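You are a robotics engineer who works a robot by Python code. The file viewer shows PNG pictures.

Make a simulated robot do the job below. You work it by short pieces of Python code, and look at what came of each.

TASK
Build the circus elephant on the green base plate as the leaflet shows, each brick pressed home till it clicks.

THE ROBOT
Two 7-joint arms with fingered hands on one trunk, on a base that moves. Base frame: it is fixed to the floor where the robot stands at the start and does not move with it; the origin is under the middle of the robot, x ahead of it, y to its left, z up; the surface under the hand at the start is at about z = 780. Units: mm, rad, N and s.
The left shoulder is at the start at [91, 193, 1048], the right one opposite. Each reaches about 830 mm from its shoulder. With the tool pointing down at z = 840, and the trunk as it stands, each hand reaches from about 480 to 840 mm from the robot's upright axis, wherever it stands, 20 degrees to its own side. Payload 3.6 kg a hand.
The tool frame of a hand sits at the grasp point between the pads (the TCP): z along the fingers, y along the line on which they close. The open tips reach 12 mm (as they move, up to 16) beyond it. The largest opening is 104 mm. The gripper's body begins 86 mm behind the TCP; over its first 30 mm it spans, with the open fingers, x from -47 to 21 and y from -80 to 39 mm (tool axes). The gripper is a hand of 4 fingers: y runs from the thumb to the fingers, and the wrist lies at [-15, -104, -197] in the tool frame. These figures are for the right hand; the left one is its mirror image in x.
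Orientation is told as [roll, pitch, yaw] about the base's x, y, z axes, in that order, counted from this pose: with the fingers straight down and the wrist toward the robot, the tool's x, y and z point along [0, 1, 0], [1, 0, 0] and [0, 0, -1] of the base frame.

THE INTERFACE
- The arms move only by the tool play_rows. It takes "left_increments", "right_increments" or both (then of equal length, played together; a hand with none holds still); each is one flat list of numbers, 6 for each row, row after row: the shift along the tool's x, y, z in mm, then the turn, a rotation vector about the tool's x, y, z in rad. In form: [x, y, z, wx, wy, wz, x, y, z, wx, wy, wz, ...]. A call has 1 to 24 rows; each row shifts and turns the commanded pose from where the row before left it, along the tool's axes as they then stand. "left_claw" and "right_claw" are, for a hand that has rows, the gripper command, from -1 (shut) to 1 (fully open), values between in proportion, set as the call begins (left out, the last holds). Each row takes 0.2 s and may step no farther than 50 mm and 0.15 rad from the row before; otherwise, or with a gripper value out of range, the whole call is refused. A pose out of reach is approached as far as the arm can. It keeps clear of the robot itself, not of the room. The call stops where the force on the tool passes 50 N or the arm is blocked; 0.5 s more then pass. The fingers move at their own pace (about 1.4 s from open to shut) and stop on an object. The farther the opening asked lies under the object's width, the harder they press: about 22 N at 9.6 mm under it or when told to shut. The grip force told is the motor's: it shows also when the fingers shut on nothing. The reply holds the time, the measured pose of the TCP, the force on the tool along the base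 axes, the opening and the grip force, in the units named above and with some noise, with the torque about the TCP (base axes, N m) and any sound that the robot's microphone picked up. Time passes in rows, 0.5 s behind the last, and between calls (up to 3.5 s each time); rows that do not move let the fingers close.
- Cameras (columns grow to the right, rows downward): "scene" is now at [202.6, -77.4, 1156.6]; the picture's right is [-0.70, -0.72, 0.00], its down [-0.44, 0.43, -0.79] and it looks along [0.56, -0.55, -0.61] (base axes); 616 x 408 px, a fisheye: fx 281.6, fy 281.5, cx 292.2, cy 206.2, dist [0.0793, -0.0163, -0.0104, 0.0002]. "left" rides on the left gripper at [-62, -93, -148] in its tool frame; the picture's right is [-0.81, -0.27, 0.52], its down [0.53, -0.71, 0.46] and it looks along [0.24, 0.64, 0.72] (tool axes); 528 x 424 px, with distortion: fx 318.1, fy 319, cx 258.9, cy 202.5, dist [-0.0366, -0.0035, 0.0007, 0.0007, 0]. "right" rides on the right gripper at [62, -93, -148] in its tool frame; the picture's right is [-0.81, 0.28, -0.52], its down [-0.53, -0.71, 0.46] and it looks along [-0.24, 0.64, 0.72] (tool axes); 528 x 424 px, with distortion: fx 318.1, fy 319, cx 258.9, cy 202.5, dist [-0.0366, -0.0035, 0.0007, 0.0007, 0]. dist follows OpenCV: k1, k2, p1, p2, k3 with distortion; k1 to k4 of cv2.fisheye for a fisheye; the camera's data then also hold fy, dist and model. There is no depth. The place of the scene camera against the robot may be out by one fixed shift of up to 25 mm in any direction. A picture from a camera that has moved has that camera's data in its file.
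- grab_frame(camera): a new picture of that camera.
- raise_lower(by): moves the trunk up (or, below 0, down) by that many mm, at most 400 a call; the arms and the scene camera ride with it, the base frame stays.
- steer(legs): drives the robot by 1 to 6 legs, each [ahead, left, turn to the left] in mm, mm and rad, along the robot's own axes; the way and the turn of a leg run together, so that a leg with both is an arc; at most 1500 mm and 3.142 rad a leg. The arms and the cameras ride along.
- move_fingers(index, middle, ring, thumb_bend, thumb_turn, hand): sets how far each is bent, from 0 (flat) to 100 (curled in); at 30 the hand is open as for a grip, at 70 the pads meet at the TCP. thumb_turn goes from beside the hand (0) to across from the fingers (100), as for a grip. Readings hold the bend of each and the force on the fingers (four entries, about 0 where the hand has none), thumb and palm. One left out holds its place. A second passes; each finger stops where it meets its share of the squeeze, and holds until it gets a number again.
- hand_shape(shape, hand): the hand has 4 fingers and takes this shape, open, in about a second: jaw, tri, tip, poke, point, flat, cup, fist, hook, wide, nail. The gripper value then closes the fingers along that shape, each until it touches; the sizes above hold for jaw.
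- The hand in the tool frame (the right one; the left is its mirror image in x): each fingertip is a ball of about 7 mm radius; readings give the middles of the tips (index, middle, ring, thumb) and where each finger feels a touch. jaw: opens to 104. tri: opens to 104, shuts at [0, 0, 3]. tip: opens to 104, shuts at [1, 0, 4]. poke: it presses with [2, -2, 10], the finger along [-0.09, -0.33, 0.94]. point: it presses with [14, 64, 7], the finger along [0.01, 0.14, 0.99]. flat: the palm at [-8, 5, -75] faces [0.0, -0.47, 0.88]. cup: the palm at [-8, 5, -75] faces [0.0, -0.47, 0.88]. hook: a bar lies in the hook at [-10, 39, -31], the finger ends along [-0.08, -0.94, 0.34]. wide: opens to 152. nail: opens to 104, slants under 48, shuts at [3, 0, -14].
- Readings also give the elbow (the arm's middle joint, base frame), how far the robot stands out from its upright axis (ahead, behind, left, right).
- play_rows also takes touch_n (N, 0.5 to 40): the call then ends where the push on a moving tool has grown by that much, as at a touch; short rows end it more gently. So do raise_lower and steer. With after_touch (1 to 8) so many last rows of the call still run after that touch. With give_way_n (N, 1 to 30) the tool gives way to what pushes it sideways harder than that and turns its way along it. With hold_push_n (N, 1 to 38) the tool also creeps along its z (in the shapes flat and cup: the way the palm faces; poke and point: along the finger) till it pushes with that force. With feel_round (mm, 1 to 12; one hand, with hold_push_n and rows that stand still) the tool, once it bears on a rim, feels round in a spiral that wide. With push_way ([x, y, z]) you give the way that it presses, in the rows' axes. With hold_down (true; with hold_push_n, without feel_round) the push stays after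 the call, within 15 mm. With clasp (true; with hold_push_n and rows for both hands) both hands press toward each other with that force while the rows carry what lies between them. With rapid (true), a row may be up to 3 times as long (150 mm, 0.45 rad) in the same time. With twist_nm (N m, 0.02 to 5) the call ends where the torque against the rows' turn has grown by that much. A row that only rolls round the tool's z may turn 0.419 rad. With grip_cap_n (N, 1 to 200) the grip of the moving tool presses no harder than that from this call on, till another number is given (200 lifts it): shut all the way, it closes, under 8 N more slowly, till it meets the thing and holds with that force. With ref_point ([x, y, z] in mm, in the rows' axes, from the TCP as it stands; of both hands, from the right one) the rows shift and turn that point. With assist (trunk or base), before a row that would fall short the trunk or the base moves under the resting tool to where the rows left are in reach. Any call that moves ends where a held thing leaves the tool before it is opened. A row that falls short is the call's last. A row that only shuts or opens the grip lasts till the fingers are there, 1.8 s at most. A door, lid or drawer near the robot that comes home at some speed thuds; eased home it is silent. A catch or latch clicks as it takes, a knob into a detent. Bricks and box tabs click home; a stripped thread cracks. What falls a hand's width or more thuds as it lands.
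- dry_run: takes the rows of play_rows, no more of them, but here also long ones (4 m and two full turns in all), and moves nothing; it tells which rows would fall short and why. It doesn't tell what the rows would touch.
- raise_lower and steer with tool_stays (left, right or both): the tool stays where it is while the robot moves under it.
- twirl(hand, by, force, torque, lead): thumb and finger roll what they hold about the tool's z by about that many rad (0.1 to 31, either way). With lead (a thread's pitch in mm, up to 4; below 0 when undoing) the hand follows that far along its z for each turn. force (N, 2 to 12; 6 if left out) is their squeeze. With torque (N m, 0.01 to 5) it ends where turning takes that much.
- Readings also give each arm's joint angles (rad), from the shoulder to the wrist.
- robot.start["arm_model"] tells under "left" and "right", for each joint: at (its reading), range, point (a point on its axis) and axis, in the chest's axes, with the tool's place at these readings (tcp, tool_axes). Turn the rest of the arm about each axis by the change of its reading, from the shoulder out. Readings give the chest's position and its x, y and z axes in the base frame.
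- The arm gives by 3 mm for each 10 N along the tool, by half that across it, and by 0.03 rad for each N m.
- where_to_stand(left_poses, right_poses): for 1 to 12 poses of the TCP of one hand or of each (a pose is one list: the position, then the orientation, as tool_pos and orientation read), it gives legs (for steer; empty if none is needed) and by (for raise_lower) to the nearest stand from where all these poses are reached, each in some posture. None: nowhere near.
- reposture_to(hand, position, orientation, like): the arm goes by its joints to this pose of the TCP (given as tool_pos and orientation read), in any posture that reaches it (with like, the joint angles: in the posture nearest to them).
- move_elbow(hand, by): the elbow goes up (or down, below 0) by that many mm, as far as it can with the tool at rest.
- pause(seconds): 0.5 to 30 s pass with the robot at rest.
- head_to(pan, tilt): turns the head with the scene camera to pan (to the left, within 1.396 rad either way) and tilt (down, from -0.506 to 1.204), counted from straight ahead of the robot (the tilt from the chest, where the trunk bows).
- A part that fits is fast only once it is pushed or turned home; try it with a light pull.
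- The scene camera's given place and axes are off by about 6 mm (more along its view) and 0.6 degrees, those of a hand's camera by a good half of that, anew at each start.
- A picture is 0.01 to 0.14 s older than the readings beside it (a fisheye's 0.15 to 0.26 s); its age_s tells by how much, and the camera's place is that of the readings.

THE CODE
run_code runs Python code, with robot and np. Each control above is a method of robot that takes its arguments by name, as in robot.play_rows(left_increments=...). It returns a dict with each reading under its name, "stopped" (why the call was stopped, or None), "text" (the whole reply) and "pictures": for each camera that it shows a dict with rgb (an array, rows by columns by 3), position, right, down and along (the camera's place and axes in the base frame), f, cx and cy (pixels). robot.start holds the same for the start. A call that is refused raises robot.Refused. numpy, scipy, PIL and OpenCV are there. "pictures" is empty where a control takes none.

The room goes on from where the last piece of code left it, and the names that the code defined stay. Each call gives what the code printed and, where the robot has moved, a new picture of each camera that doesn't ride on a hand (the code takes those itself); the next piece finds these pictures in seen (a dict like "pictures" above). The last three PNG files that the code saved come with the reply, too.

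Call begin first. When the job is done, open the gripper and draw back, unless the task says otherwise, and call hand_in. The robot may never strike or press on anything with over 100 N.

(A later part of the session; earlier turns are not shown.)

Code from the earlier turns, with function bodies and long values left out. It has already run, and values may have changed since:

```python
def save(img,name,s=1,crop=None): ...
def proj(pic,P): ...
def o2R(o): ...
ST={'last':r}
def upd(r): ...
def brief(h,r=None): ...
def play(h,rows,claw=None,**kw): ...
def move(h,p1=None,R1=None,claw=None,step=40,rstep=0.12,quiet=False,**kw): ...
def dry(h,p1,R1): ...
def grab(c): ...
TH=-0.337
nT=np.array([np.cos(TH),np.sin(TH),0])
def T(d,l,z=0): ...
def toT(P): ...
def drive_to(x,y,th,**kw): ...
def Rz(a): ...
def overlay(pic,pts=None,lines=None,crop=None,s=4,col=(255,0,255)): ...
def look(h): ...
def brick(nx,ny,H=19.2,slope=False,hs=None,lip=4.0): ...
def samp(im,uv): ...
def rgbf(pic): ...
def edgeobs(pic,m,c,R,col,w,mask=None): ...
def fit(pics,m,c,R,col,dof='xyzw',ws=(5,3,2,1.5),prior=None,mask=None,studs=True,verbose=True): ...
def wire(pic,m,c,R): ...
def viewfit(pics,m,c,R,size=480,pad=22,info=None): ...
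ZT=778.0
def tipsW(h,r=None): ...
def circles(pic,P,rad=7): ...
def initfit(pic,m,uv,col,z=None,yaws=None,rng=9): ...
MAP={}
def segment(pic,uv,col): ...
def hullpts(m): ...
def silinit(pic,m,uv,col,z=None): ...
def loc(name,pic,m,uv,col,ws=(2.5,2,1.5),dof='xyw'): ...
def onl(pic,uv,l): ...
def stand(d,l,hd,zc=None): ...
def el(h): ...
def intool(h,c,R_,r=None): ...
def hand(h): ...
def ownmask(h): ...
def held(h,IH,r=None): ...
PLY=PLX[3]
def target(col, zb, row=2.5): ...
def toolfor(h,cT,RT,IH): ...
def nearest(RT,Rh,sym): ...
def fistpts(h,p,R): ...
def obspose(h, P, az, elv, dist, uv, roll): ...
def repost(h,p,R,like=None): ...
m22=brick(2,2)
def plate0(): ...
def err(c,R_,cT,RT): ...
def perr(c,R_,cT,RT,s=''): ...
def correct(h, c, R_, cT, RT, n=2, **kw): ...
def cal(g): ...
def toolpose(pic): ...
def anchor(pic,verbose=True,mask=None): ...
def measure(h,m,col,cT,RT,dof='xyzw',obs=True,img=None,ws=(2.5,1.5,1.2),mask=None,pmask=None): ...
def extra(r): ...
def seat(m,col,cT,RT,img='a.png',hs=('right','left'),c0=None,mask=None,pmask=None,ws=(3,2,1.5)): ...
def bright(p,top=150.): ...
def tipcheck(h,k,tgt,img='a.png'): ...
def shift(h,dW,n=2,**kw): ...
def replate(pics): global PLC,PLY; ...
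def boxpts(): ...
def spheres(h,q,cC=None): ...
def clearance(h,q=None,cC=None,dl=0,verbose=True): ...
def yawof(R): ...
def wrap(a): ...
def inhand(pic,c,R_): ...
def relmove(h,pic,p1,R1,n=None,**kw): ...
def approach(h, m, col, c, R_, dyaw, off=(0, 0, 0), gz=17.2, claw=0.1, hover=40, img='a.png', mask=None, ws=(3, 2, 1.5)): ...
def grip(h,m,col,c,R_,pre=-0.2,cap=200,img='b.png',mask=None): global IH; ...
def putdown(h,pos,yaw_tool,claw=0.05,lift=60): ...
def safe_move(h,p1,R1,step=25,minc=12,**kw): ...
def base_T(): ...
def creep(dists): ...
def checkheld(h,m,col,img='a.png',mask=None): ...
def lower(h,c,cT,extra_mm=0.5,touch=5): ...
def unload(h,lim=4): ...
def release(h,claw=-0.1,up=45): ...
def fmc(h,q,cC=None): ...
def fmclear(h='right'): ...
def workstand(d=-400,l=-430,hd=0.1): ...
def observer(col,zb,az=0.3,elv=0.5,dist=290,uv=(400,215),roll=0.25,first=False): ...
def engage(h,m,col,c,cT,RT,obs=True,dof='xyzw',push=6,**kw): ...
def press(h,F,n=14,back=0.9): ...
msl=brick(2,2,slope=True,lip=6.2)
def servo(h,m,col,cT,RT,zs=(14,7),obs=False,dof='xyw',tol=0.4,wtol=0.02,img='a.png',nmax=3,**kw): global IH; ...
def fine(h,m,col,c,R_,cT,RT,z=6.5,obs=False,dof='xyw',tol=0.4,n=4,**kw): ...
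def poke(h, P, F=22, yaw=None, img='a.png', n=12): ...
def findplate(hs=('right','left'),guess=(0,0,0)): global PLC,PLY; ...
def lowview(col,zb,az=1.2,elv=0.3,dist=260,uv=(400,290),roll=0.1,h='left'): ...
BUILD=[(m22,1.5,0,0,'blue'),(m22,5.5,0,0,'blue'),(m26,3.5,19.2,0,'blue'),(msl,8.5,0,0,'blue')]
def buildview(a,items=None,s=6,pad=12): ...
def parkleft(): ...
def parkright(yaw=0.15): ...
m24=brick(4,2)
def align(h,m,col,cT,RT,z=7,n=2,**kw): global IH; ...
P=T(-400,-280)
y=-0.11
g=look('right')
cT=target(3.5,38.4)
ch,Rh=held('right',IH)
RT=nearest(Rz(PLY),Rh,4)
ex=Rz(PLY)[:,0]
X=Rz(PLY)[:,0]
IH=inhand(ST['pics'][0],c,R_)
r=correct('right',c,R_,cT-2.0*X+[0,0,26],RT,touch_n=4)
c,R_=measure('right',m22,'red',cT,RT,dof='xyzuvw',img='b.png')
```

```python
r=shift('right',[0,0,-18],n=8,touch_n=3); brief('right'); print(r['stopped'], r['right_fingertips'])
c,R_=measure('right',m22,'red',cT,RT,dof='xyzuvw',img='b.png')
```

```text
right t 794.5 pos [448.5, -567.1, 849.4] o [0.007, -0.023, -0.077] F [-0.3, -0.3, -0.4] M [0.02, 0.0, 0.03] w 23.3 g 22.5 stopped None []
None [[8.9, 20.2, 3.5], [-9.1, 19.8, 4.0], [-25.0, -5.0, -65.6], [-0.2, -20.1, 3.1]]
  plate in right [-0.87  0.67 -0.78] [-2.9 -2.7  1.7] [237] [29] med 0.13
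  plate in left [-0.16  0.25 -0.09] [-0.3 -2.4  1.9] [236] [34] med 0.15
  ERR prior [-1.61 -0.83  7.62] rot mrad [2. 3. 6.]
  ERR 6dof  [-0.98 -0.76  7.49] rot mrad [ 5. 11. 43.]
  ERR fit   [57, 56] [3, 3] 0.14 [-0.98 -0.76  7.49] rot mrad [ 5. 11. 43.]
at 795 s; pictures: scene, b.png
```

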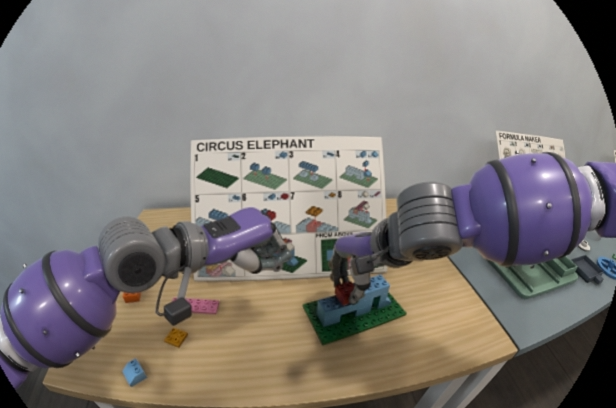

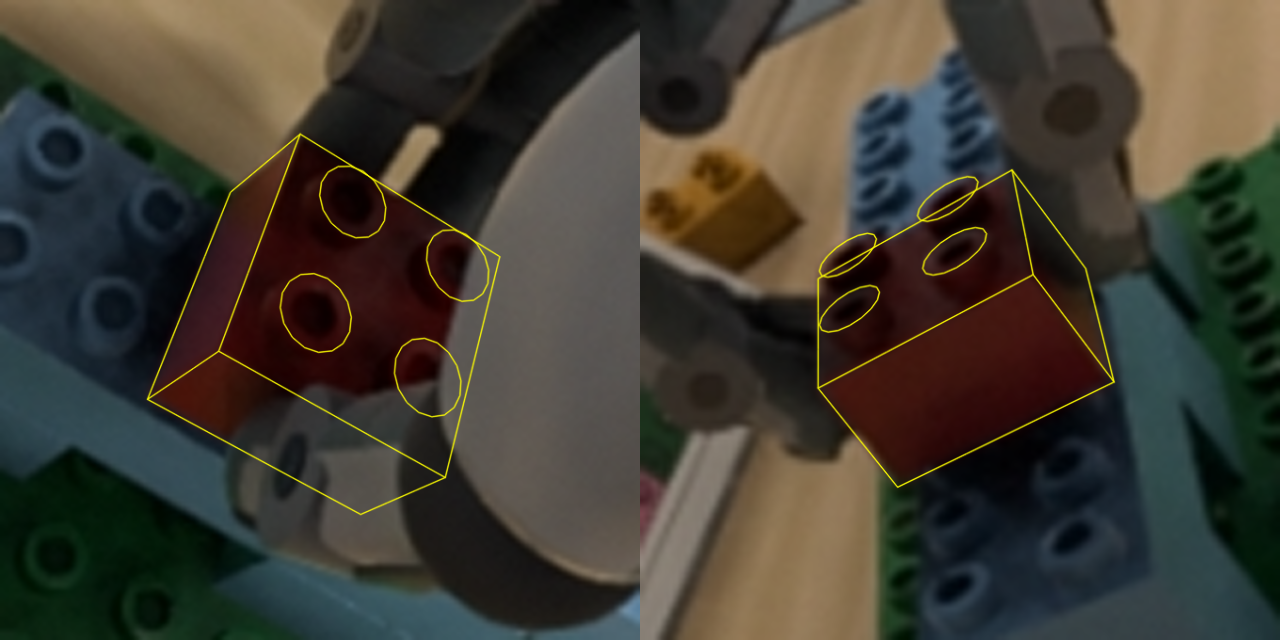

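```python
IH=inhand(ST['pics'][0],c,R_)
r=correct('right',c,R_,cT-0.2*X+[0,0,6.8],RT@Rz(0.008),touch_n=4); print(r['stopped'])
c,R_=measure('right',m22,'red',cT,RT,dof='xyzuvw',img='b.png'); brief('right')
```

```text
None
  plate in right [-1.28  0.33 -0.59] [-1.6 -1.4 -0.5] [251] [30] med 0.13
  plate in left [-0.13  0.19 -0.13] [-0.4 -2.5  2.1] [237] [34] med 0.17
  ERR prior [0.22 0.43 6.94] rot mrad [ 2. -1.  5.]
  ERR 6dof  [-0.35  0.18  7.06] rot mrad [-2.  9. -8.]
  ERR fit   [43, 57] [3, 3] 0.14 [-0.35  0.18  7.06] rot mrad [-2.  9. -8.]
right t 796.4 pos [448.7, -569.5, 848.9] o [-0.003, -0.021, -0.117] F [0.5, -0.1, 0.2] M [0.01, -0.01, 0.02] w 23.9 g 22.1 stopped None []
at 796 s; pictures: scene, b.png
```

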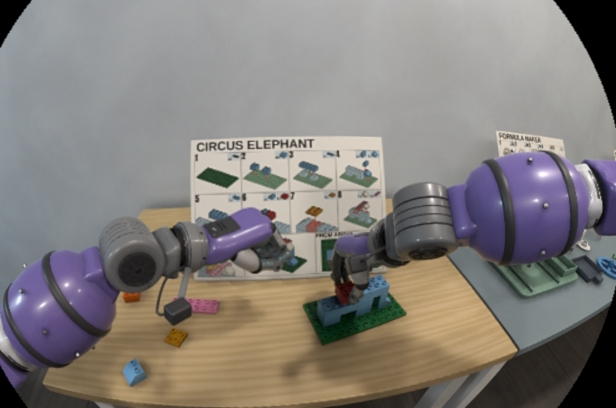

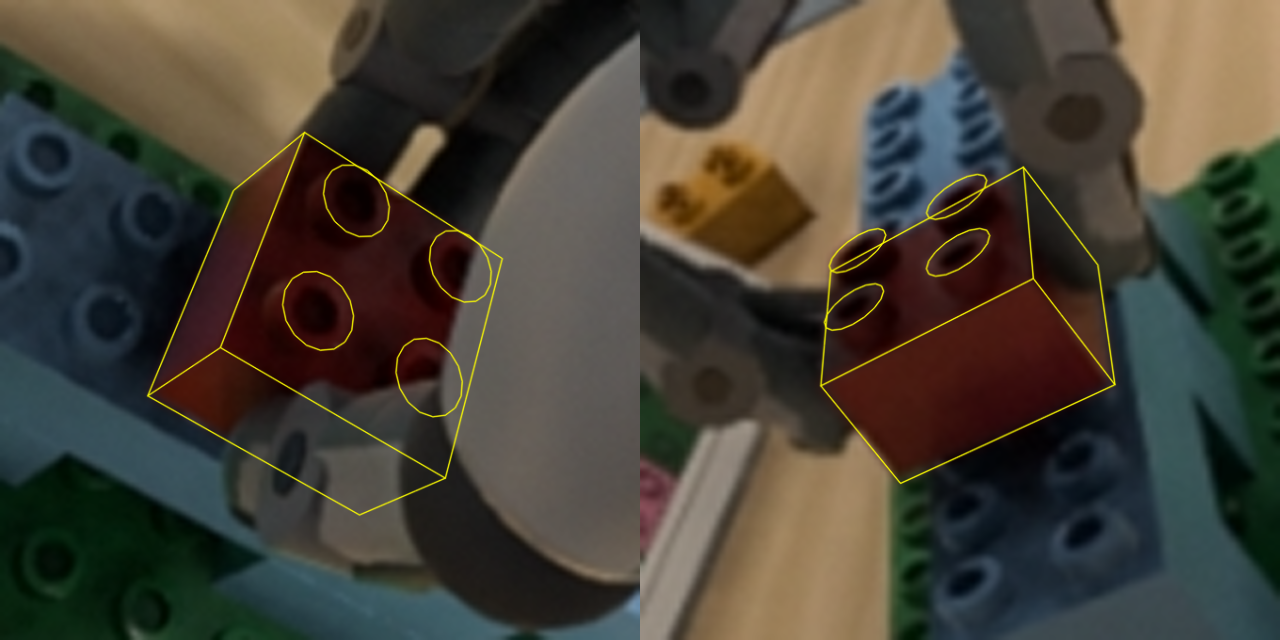

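```python
IH=inhand(ST['pics'][0],c,R_)
c,R_=engage('right',m22,'red',c,cT,RT,dof='xyzuvw',push=6)
```

```text
right t 799.2 pos [450.5, -569.4, 844.4] o [-0.005, -0.02, -0.116] F [0.0, -0.7, 1.7] M [-0.02, -0.03, 0.04] w 24.0 g 22.5 stopped stopped in row 9 (right hand): the force on the tool changed by as much as was asked; the commanded pose now lies on the row's line, as far along as the tool got []
right t 800.5 pos [450.6, -569.3, 844.0] o [-0.005, -0.025, -0.116] F [-0.4, -1.2, 5.4] M [0.02, 0.04, 0.01] w 24.0 g 21.8 stopped None []
{'stopped': None, 'stops so far': 2} [-0.64, -1.02, 4.71]
  plate in right [ 0.11  1.17 -0.47] [-2.1 -2.1 -6.8] [254] [29] med 0.14
  plate in left [ 0.19  1.2  -0.01] [-0.6 -3.4 -5. ] [239] [33] med 0.15
  ERR prior [-0.24  0.27  2.86] rot mrad [ 1.  9. -1.]
  ERR 6dof  [-1.16  0.82  2.42] rot mrad [15. 59. 30.]
  ERR fit   [34, 45] [3, 2] 0.14 [-1.16  0.82  2.42] rot mrad [15. 59. 30.]
at 801 s; pictures: scene, a.png
```

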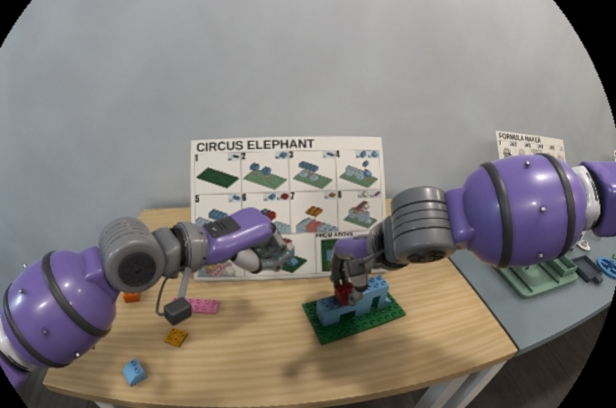

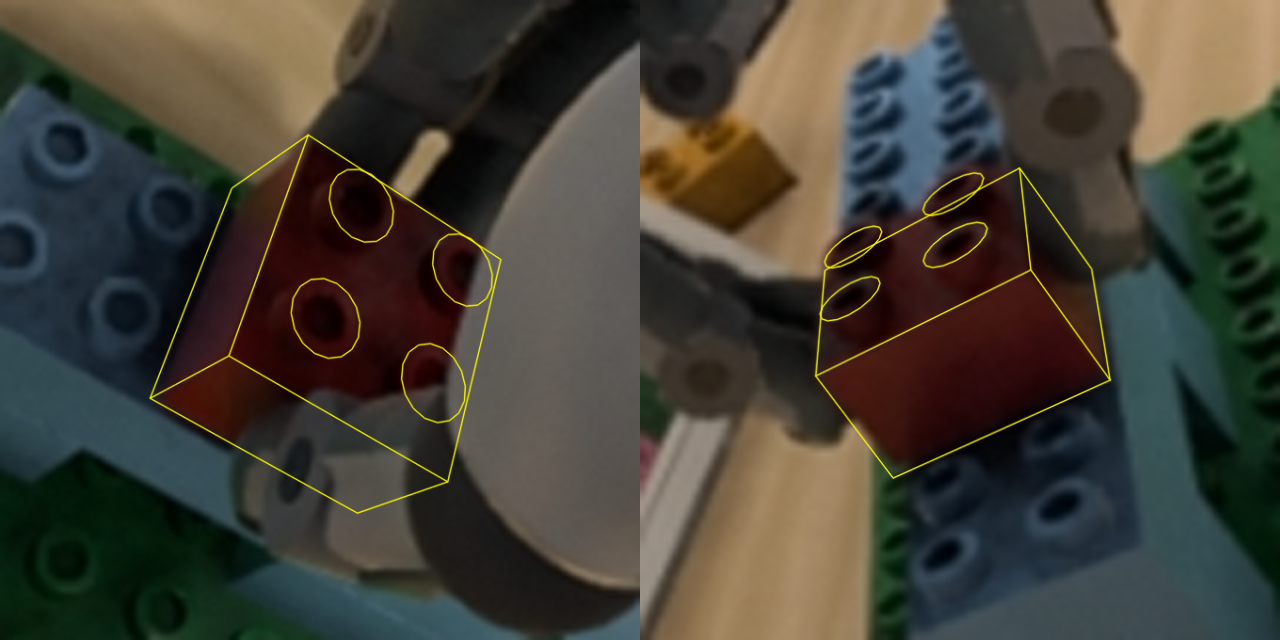

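```python
pics=ST['pics']
for dof in ['xyz','xyzw','xyzuvw']:
    c2,R2,info=fit(pics,m22,cT+[0,0,3],RT,'red',dof=dof,ws=(2.5,1.5,1.2),mask=ownmask('right'),verbose=False); perr(c2,R2,cT,RT,dof+str(info['ne'])+str(info['ns'])+'%.2f'%info['med'])
save(viewfit([bright(p) for p in pics],m22,cT+[0,0,3],RT,size=640,pad=20),'a.png')
```

```text
ERR xyz[31, 42][3, 2]0.16 [0.15 0.12 3.16] rot mrad [0. 0. 0.]
  ERR xyzw[38, 37][3, 2]0.17 [0.16 0.24 3.09] rot mrad [0. 0. 6.]
  ERR xyzuvw[37, 38][3, 2]0.12 [-0.79  0.73  2.63] rot mrad [15. 42. 24.]
at 801 s; pictures: a.png
```

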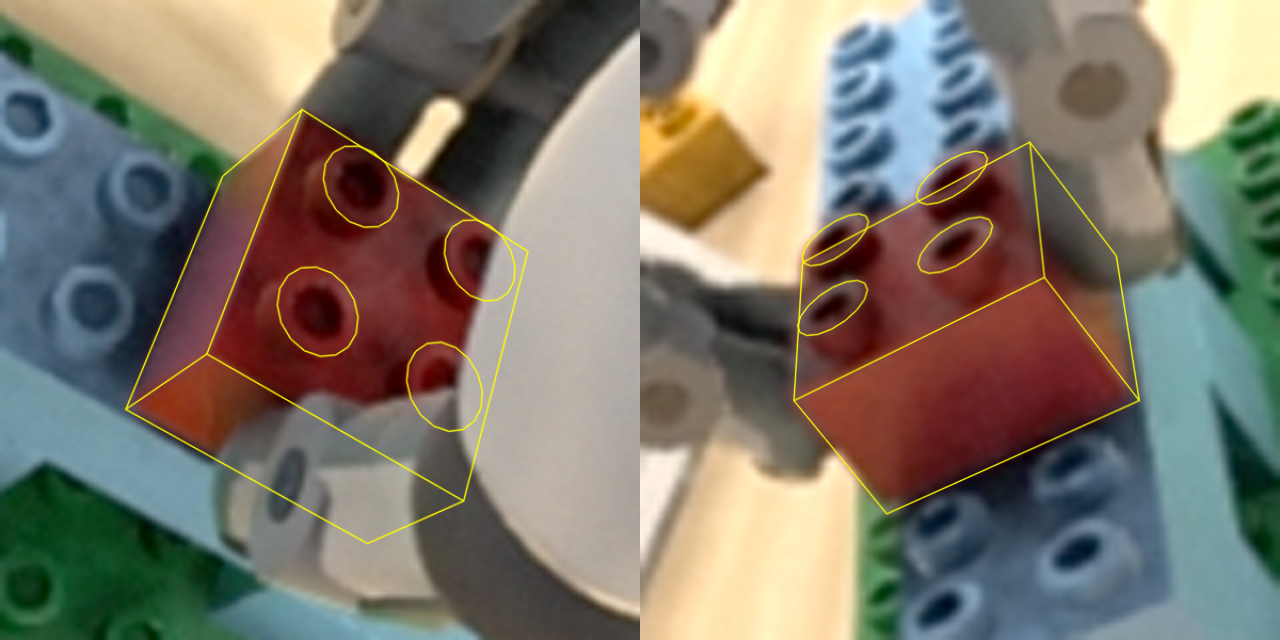

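```python
r=press('right',22); print(r.get('heard'))
c,R_=measure('right',m22,'red',cT,RT,dof='xyzw',img='a.png')
```

```text
right t 804.1 pos [450.8, -566.5, 839.5] o [-0.004, -0.029, -0.115] F [-3.8, -1.8, 20.2] M [0.0, 0.14, -0.07] w 24.8 g 22.2 stopped None [('heard', 'click')]
{'stopped': None, 'heard': 'click', 'stops so far': 2} [-3.86, -1.51, 21.71] [[8.4, 14.6, 2.6], [-9.2, 15.0, 3.0], None, [-0.3, -16.6, 2.6]]
   w 24.8 g 22.2 tips [[7.9, 18.9, 4.0], [-8.8, 20.0, 2.9], [-25.0, -5.0, -65.6], [0.4, -20.8, 3.7]] ff [10.8, 11.8, 0.0, 0.0, 26.1, 0.0] F [-3.8, -1.8, 20.2] None
click
  plate in right [0.11 1.45 0.01] [-2.4 -2.4 -7. ] [240] [27] med 0.14
  plate in left [-0.44  0.95  0.  ] [-1.1 -4.  -5.4] [221] [33] med 0.14
  ERR prior [-0.86  1.02 -1.77] rot mrad [ 7. 10.  1.]
  ERR 6dof  [ 0.84  2.1  -2.18] rot mrad [ 5. 10.  9.]
  ERR fit   [36, 23] [2, 0] 0.06 [ 0.86  2.1  -2.23] rot mrad [ 7. 11.  7.]
at 805 s; pictures: scene, a.png
```

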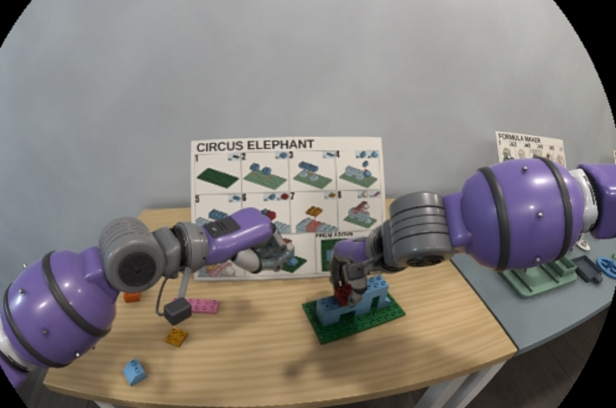

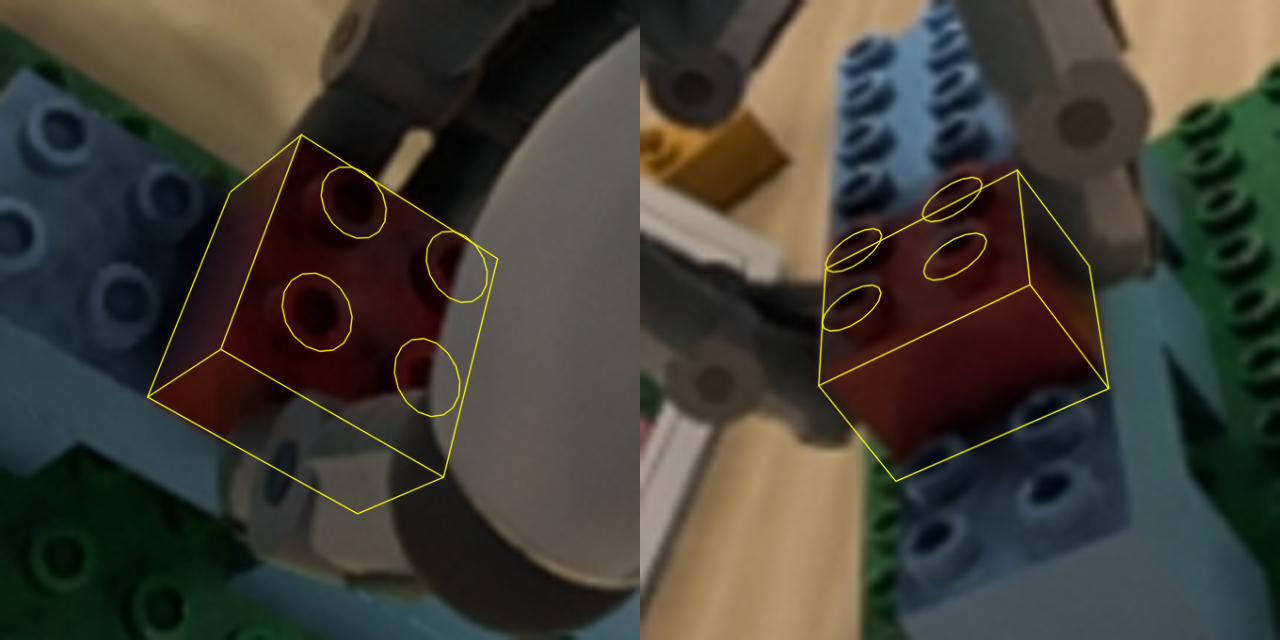

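```python
release('right',claw=-0.1,up=45)
c,R_=seat(m22,'red',cT,RT); replate(ST['pics'])
print(BUILD[-1][1:]); BUILD.append((m22,3.5,38.4,0,'red'))
```

```text
unload [-0.5, -0.5, 12.0] None
    unload [-0.3, -0.7, 7.3] None
    unload [1.0, 0.1, 6.1] None
    unload [1.7, 0.3, 2.9] None
   w 46.8 g 0.0 tips [[8.4, 30.4, 4.0], [-8.8, 30.8, 3.6], [-24.6, -7.4, -56.0], [0.3, -31.1, 3.5]] ff [0.0, 0.1, 0.1, 0.1, 0.0, 0.0] F [-0.3, -0.1, 1.3] None
{'stopped': None, 'stops so far': 2}
  plate in right [0.09 1.39 0.1 ] [-0.8 -1.  -5.3] [243] [30] med 0.14
  plate in left [-0.28  0.78 -0.22] [-0.5 -3.9 -5.3] [258] [33] med 0.18
  ERR seat [56, 77] [4, 1] 0.19 [0.49 0.62 0.67] rot mrad [ 24. -22. -10.]
plate now [ 446.45 -593.94  788.72] [ 172.36 -554.11  788.72] -1.6859 moved [ 6.24 16.58  0.  ]
(6.5, 38.4, 0, 'blue')
at 811 s; pictures: scene, a.png
```

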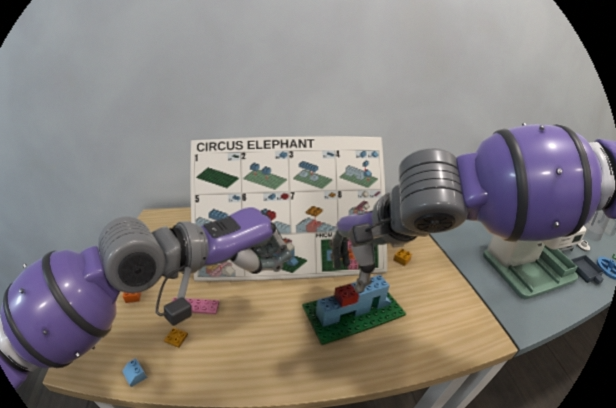

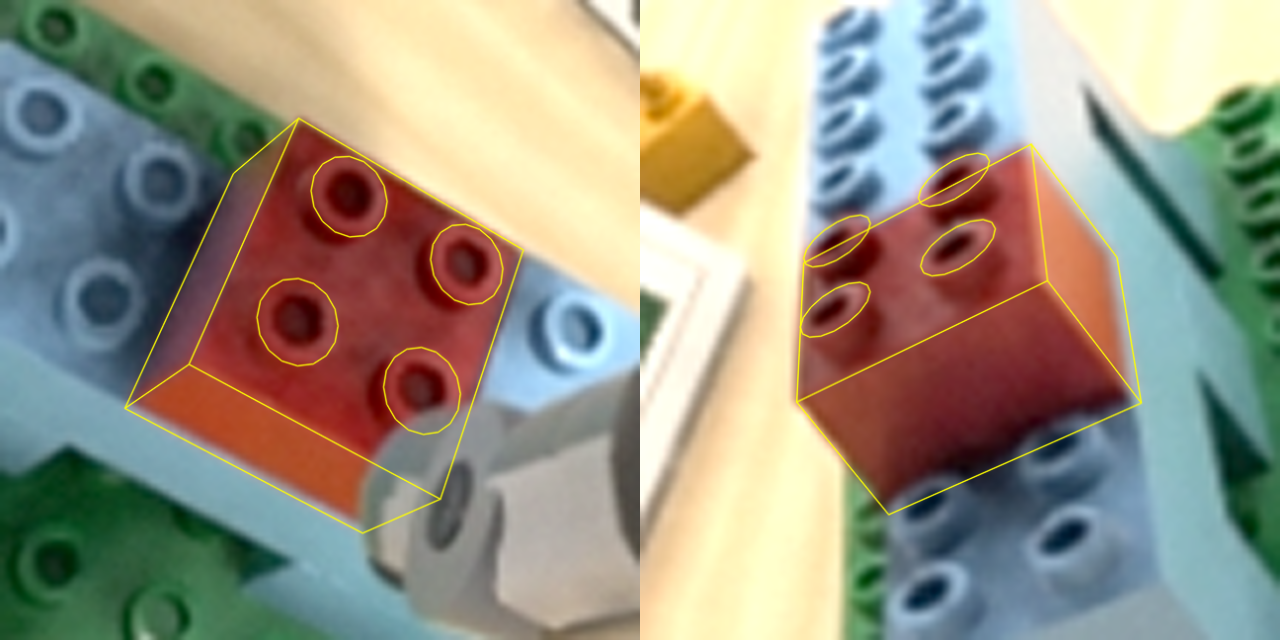

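```python
print(MAP)
parkleft(); parkright()
P=T(-420,30); drive_to(P[0],P[1],TH+0.1); upd(robot.head_to(pan=-0.3,tilt=0.7))
print(ST['last']['robot x, y, heading'])
```

```text
{'b22far': (array([ 703.81, -922.18,  778.  ]), np.float64(0.49452773148396034)), 'white': (array([ 582.12, -822.16,  778.  ]), np.float64(-0.272354651038473)), 'y22': (array([ 520.04, -786.81,  778.  ]), np.float64(0.33033825515962545)), 'slopeA': (array([ 263.95, -715.58,  778.  ]), np.float64(-1.8490878495912044)), 'b24': (array([ 467.19, -371.05,  778.  ]), np.float64(-2.883216202230324)), 'pink': (array([ 584.36, -319.26,  778.  ]), np.float64(1.1306145218995878)), 'yplate': (array([ 518.54, -275.57,  778.  ]), np.float64(-0.7200658373966141)), 'b22': (array([ 809.47, -687.01,  778.  ]), np.float64(-1.6584401135922497)), 'red24': (array([ 853.34, -609.37,  778.  ]), np.float64(2.472863264211752)), 'slopeB': (array([ 801.79, -271.53,  778.  ]), np.float64(-2.603281990648532)), 'b12': (array([ 559.  , -169.67,  778.  ]), np.float64(1.4724402178635658)), 'b22far2': (array([1128.26, -790.74,  778.  ]), np.float64(-0.3617650920565828)), 'orange': (array([ 653.62, -195.79,  778.  ]), np.float64(2.9955319168171295))}
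   tcp [  11.66 -171.17  998.6 ] elbow [-376.   105.4 1092.2] wrist [-123.83  -43.19 1121.28] q [1.548, 1.724, -0.71, 2.398, 1.96, -0.513, -0.271]
   tcp [ 109.61 -552.96  920.1 ] elbow [-130.29 -843.   1150.6 ] wrist [  11.75 -595.31 1116.18] q [-0.22, 2.035, 0.956, 2.262, 1.286, -1.054, 1.077]
[80.7, 149.0, -0.234] None
[80.7, 149.1, -0.234]
at 821 s; pictures: scene
```

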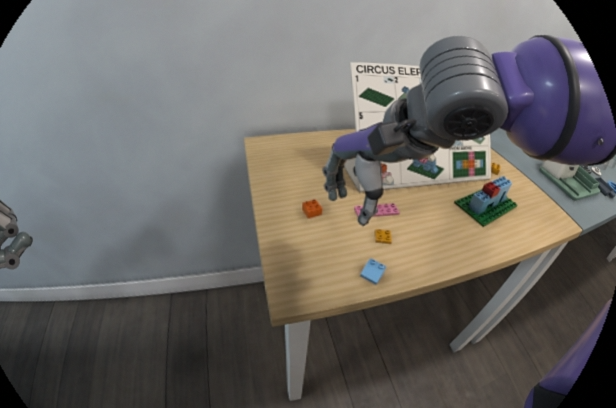

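```python
mp22=brick(2,2,H=6.4); mp26=brick(6,2,H=6.4)
P=T(55,-172,ZT+75); Rw=o2R([0,0,TH+0.7])
print(dry('right',P,Rw) if True else '')
```

```text
every row is in reach
right fingertips at the last pose, as now bent (base frame): [[487.0, -177.0, 849.0], [494.0, -193.0, 849.0], [464.0, -222.0, 909.0], [433.0, -207.0, 850.0]]
{'stopped': None, 'text': 'every row is in reach\nright fingertips at the last pose, as now bent (base frame): [[487.0, -177.0, 849.0], [494.0, -193.0, 849.0], [464.0, -222.0, 909.0], [433.0, -207.0, 850.0]]', 'every row is in reach': '', 'right fingertips at the last pose, as now bent (base frame)': [[487.0, -177.0, 849.0], [494.0, -193.0, 849.0], [464.0, -222.0, 909.0], [433.0, -207.0, 850.0]], 'pictures': {}}
at 821 s; pictures: scene
```

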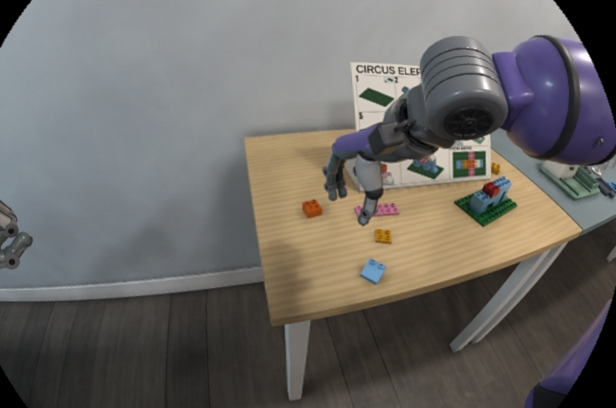

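```python
r=move('right',P,Rw,claw=0.1); el('right')
g=look('right'); save(g['rgb'],'a.png',2)
print(proj(g,T(55,-172,ZT+10)[None]))
```

```text
right t 822.1 pos [461.7, -194.3, 853.4] o [-0.001, -0.001, 0.363] F [1.0, -0.4, -0.2] M [0.0, 0.0, -0.01] w 55.3 g 0.1 stopped None []
   tcp [  54.62 -171.91  853.4 ] elbow [-221.15 -454.81 1079.9 ] wrist [ -15.54 -250.17 1050.81] q [-0.262, 1.703, 0.817, 2.25, 1.452, -0.834, 0.243]
[[208.35 290.33]]
at 823 s; pictures: scene, a.png
```

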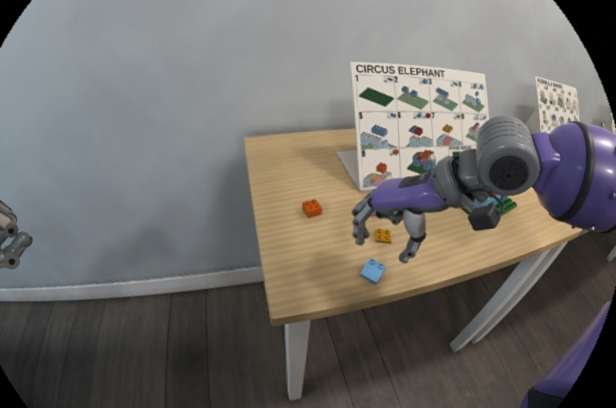

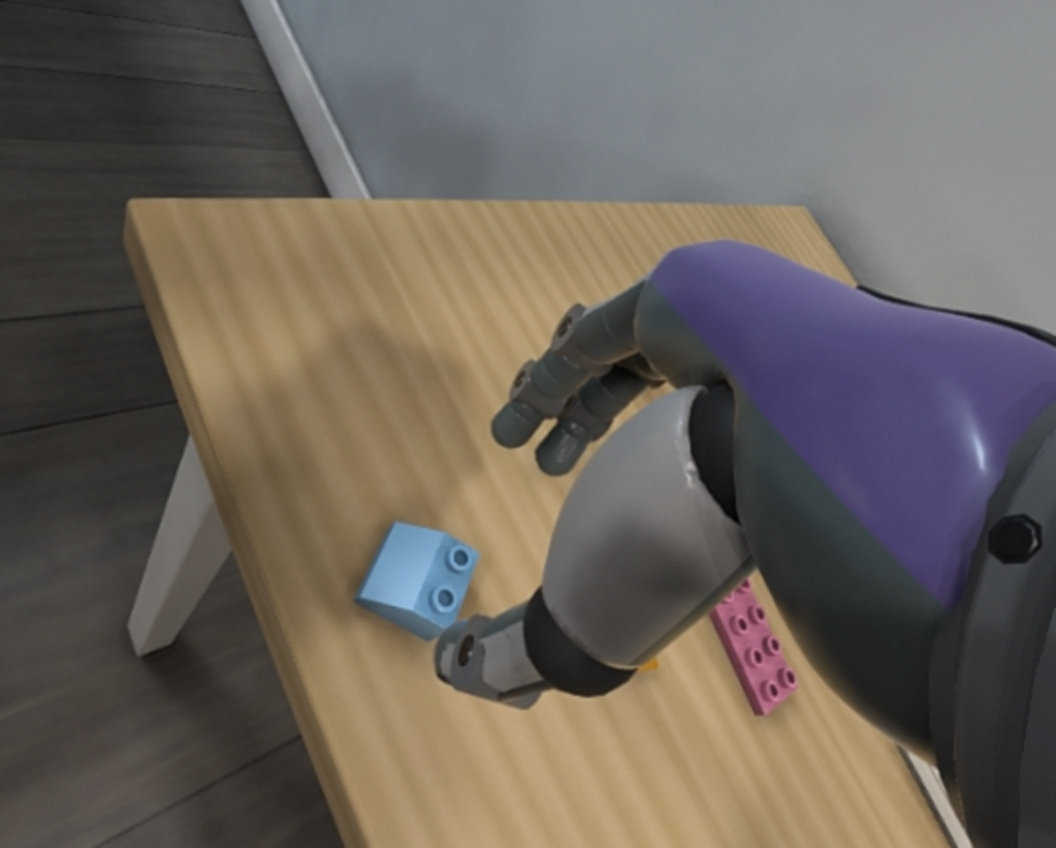

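```python
ims=[]
c,R_=loc('slopeB',g,msl,(210,290),'blue')
save(ims[0],'b.png')
c,R_=approach('right',msl,'blue',c,R_,-np.pi/2,off=(-4,0,0),gz=16.3,claw=0.1,hover=45)
```

```text
slopeB [ 536.13 -176.28  778.  ] [ 118.9 -130.3  778. ] yaw 2.364 relTH 2.701 [7] [0] 0.01 sil 268.54
fit [ 536.13 -176.28  778.  ] rpy [0.0, 0.0, 2.364] [0] [0] med 0.00 sd [33.33 33.33 33.33]
Traceback (most recent call last):
  File "code141", line 4, in <module>
    c,R_=approach('right',msl,'blue',c,R_,-np.pi/2,off=(-4,0,0),gz=16.3,claw=0.1,hover=45)
         ~~~~~~~~^^^^^^^^^^^^^^^^^^^^^^^^^^^^^^^^^^^^^^^^^^^^^^^^^^^^^^^^^^^^^^^^^^^^^^^^^
  File "code70", line 15, in approach
    assert info['ne'][0]>25
           ^^^^^^^^^^^^^^^^
AssertionError
at 824 s; pictures: scene, b.png
```

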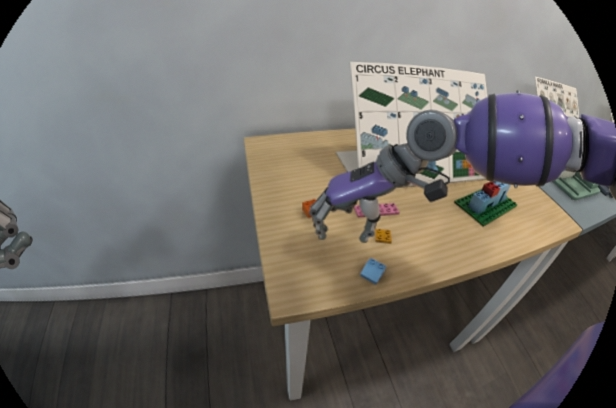

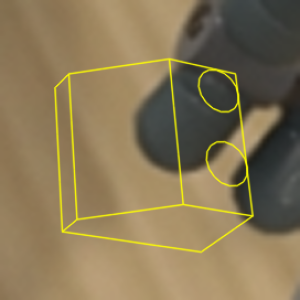

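```python
c=T(55,-172,ZT); R_=Rz(TH+2.3)
c,R_,info=fit([g],msl,c,R_,'blue',dof='xyw',ws=(8,5,3,2,1.5))
save(viewfit([g],msl,c,R_,size=500,pad=20),'b.png'); print(toT(c),yawof(R_)-TH)
```

```text
fit [ 463.72 -193.44  778.  ] rpy [0.0, 0.0, 1.917] [128] [2] med 0.14 sd [0.07 0.06 0.1 ]
[  56.23 -170.44  778.  ] 2.254372191855401
at 824 s; pictures: b.png
```

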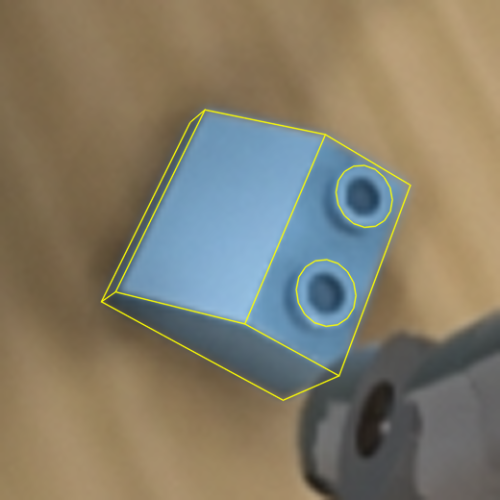

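```python
shift('right',[0,0,20],n=2)
move('right',c+[0,0,65],o2R([0,0,yawof(R_)-np.pi/2]),quiet=True)
c,R_=approach('right',msl,'blue',c,R_,-np.pi/2,off=(-4,0,0),gz=16.3,claw=0.1,hover=45)
```

```text
fit [ 463.88 -193.08  778.  ] rpy [0.0, 0.0, 1.911] [100] [1] med 0.13 sd [0.08 0.07 0.11]
fit [ 463.75 -194.    778.  ] rpy [0.0, 0.0, 1.908] [88] [2] med 0.12 sd [0.08 0.07 0.1 ]
fit [ 463.34 -193.52  778.  ] rpy [0.0, 0.0, 1.905] [85] [2] med 0.14 sd [0.08 0.06 0.1 ]
  in tool [ 5.06 -0.16 16.08] yaw err -0.007 None [0.1, -0.3, -0.8]
at 830 s; pictures: scene, a.png
```

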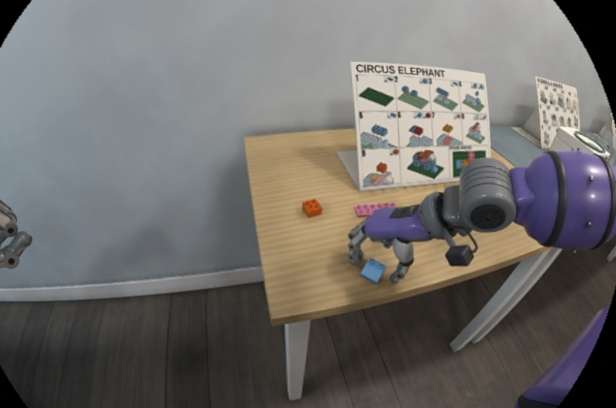

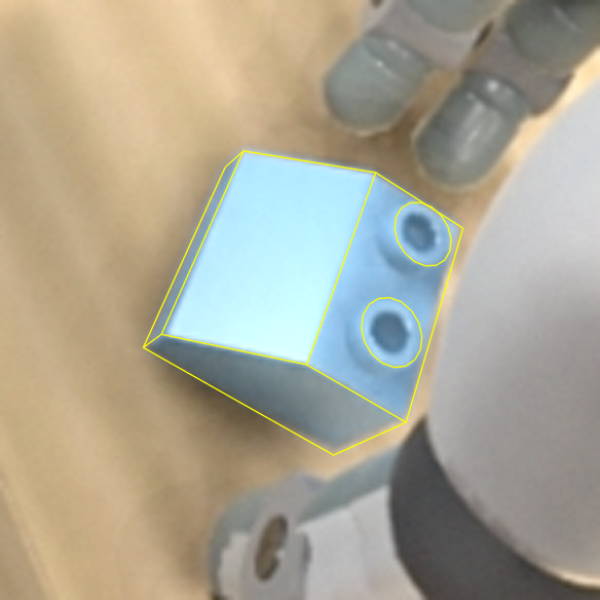

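```python
r=play('right',[[0.85,0,0.35,0,0,0]]*2,touch_n=3); print(r['stopped'])
g=look('right'); c,R_,info=fit([g],msl,c,R_,'blue',dof='xyw',ws=(3,2,1.5),mask=ownmask('right')); print(inhand(g,c,R_)[0])
c,R_=grip('right',msl,'blue',c,R_)
```

```text
None
fit [ 462.93 -194.1   778.  ] rpy [0.0, 0.0, 1.898] [76] [2] med 0.17 sd [0.09 0.07 0.12]
[ 3.16 -0.19 14.58]
   w 29.9 g 5.5 tips [[8.6, 21.8, 4.8], [-8.6, 20.6, 3.0], [-24.4, -7.1, -55.0], [0.5, -22.7, 3.0]] ff [0.1, 1.1, 0.1, 0.1, 1.4, 0.0] F [0.2, 0.2, 0.3] None
   w 24.2 g 22.3 tips [[8.4, 19.8, 4.1], [-9.7, 20.0, 3.1], [-25.2, -7.6, -63.0], [0.6, -21.0, 2.2]] ff [9.5, 11.2, 0.0, 0.0, 20.5, 0.0] F [0.4, 0.0, 0.5] None
fit [ 462.63 -194.32  778.  ] rpy [0.0, 0.0, 1.852] [78] [2] med 0.16 sd [0.1  0.07 0.12]
  IH [ 3.16 -0.73 14.89] [-3.14  0.    0.06] [[9.2, 16.0, 4.1], [-8.3, 15.1, 4.2], None, [0.3, -15.7, 3.4]]
at 836 s; pictures: scene, b.png
```

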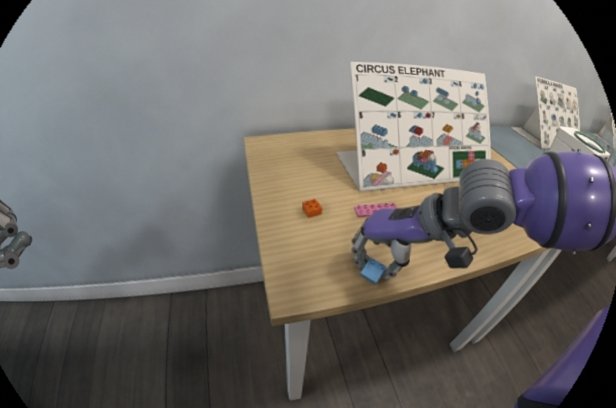

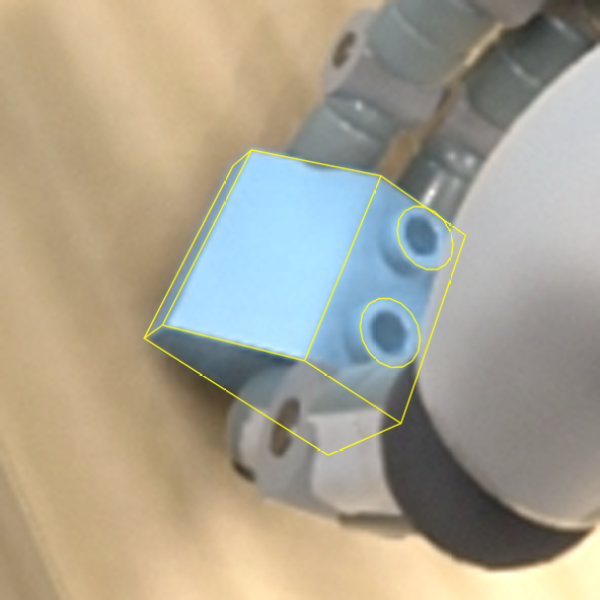

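```python
shift('right',[0,0,16],n=4); shift('right',[0,0,70],n=4); checkheld('right',msl,'blue')
parkright()
workstand(l=-400)
checkheld('right',msl,'blue',img='b.png')
```

```text
shift in tool [-1.01  2.    3.12] rot mrad [  0.  14. -28.] [91] [2] [[8.8, 16.7, 4.1], [-9.1, 14.6, 4.4], None, [-0.3, -15.8, 2.4]]
   tcp [  89.23 -123.12  918.8 ] elbow [-158.31 -407.36 1162.9 ] wrist [  -7.73 -162.9  1115.65] q [-0.169, 2.061, 0.86, 2.253, 1.272, -1.005, 1.094]
[-43.7, -257.6, -0.23] None
  shift in tool [-0.41  1.21  2.01] rot mrad [-27.  10. -12.] [50] [2] [[8.4, 16.8, 3.0], [-9.5, 14.3, 3.1], None, [1.3, -16.3, 3.8]]
at 846 s; pictures: scene, a.png, b.png
```

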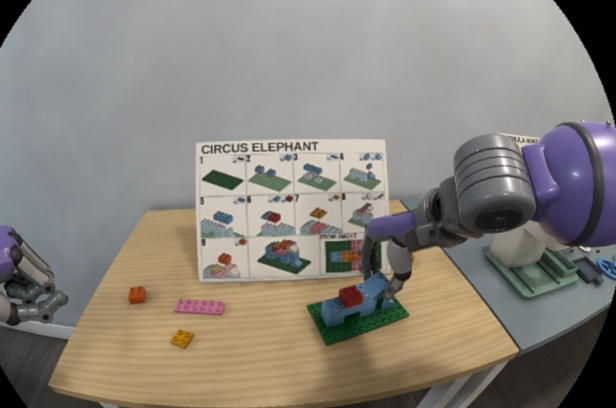

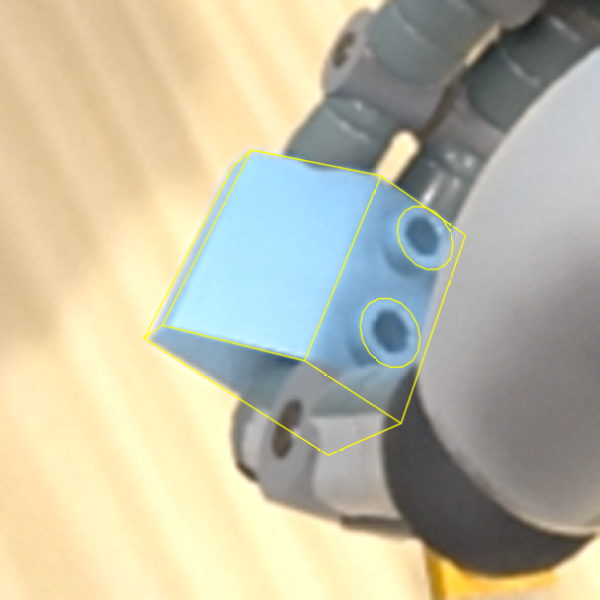

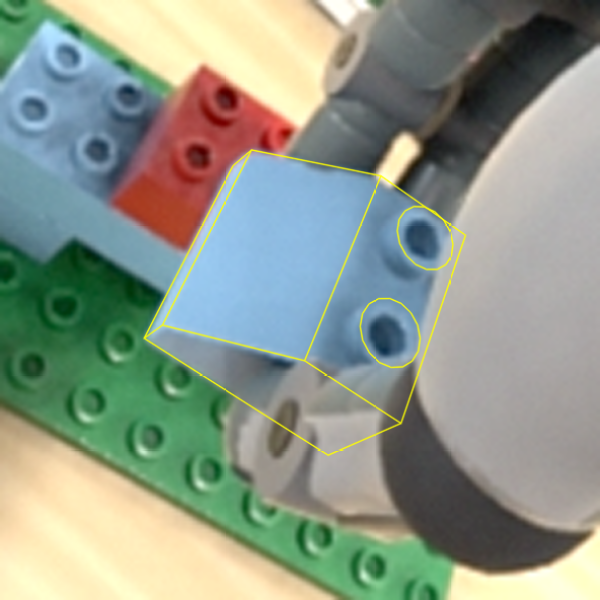

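```python
cT=target(1.5,38.4); RT=Rz(PLY+np.pi)
p,Rt=toolfor('right',cT+[0,0,45]-4*Rz(PLY)[:,0],RT,IH)
r=move('right',p,Rt,step=25); el('right')
observer(1.5,48,first=True)
a=anchor(look('right')); go=dict(grab('left')); go['r']=ST['last'];go['h']='left'; b=anchor(cal(go))
save(np.hstack([a['rgb'],b['rgb']]),'a.png',1.4)
```

```text
right t 847.6 pos [454.4, -536.1, 883.8] o [-0.005, 0.002, -0.051] F [1.4, -0.7, -0.2] M [-0.01, 0.01, 0.01] w 24.2 g 22.1 stopped None []
   tcp [ 160.74 -496.9   883.8 ] elbow [ -76.73 -773.27 1175.7 ] wrist [  64.37 -539.9  1080.45] q [-0.351, 2.307, 0.881, 2.056, 1.204, -0.866, 1.187]
left t 848.9 pos [412.9, -260.2, 1000.7] o [0.129, -0.599, -1.415] F [0.1, 0.5, 0.5] M [0.0, 0.04, -0.01] w 0.0 g 0.0 stopped None []
   tcp [  30.35 -250.24 1000.7 ] elbow [-277.68  107.85 1027.3 ] wrist [ -73.63  -80.56 1105.01] q [1.593, 1.335, -0.75, 2.337, 1.85, -0.6, -0.316]
   tcp [ 176.42 -377.71  912.5 ] elbow [-119.78   -3.19  940.5 ] wrist [  73.65 -209.16 1013.47] q [1.653, 0.654, -1.025, 1.843, 1.293, -0.611, -0.194]
  plate in right [-0.11 -0.58 -1.24] [-1.1 -4.1 -3.2] [163] [26] med 0.14
  plate in left [-0.5  -1.41 -0.86] [-1.  -3.5  1.2] [281] [33] med 0.16
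at 852 s; pictures: scene, a.png
```

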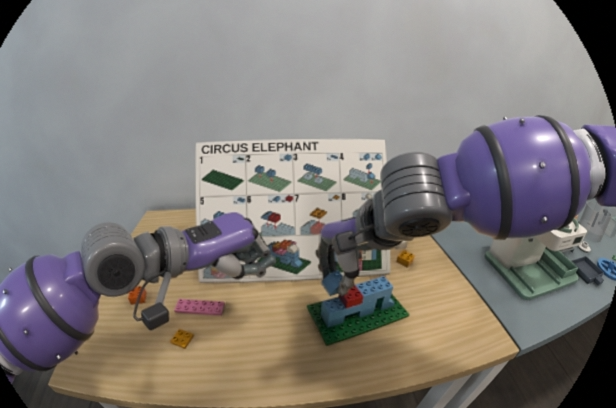

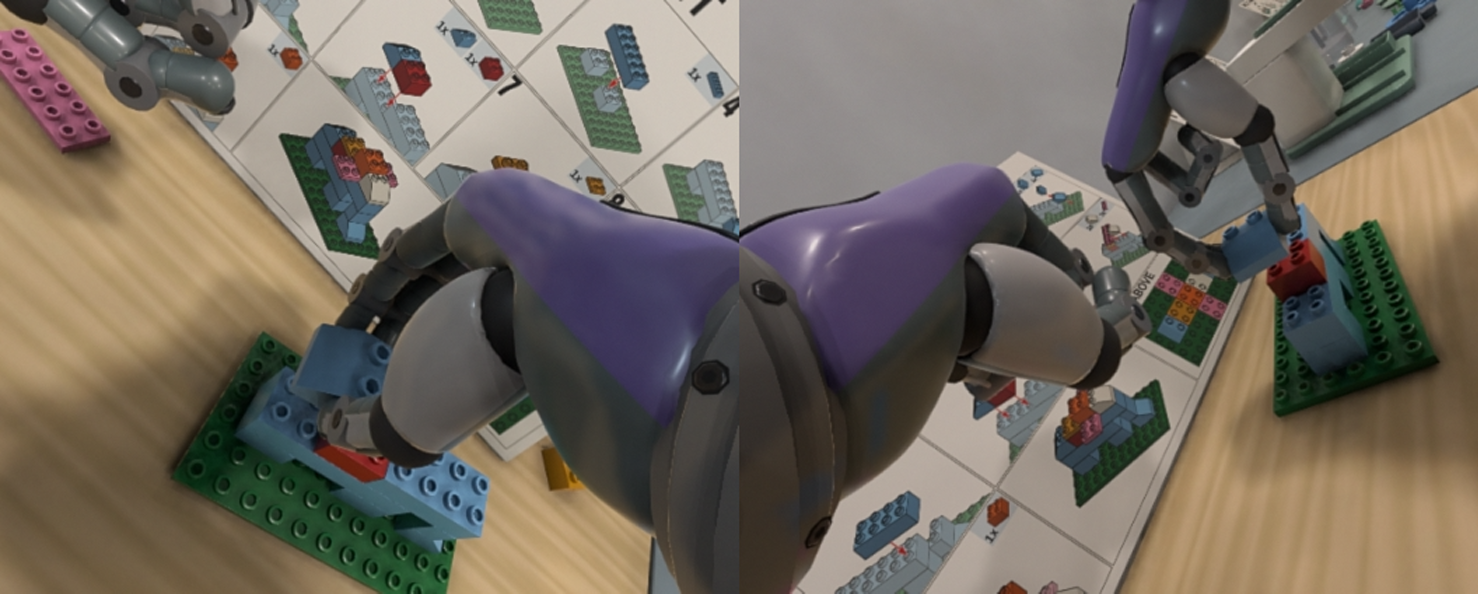

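```python
X=Rz(PLY)[:,0]
c,R_=measure('right',msl,'blue',cT,RT,dof='xyzuvw',img='a.png',ws=(3,2,1.5,1.2))
IH=inhand(ST['pics'][0],c,R_)
r=correct('right',c,R_,cT-2.2*X+[0,0,27],RT,touch_n=4); print(r['stopped'])
c,R_=measure('right',msl,'blue',cT,RT,dof='xyzuvw',img='b.png')
```

```text
plate in right [-0.09 -0.6  -1.23] [-1.1 -3.9 -3.2] [158] [26] med 0.16
  plate in left [-0.64 -1.31 -0.91] [-0.4 -3.1  0.7] [278] [33] med 0.16
  ERR prior [-5.42 -0.2  46.49] rot mrad [-5. -0.  7.]
  ERR 6dof  [-4.94 -0.09 45.88] rot mrad [-4. 10. 34.]
  ERR fit   [59, 67] [2, 0] 0.10 [-4.94 -0.09 45.88] rot mrad [-4. 10. 34.]
None
  plate in right [ 0.38 -0.81 -1.01] [-1.9 -4.2 -1.5] [173] [28] med 0.20
  plate in left [-0.57 -1.53 -0.87] [-1.4 -3.5  0.7] [279] [33] med 0.17
  ERR prior [-0.91 -0.08 25.92] rot mrad [ 2.  2. -3.]
  ERR 6dof  [-0.89  0.11 25.92] rot mrad [ 4. -3. -6.]
  ERR fit   [57, 90] [2, 1] 0.09 [-0.89  0.11 25.92] rot mrad [ 4. -3. -6.]
at 854 s; pictures: scene, a.png, b.png
```

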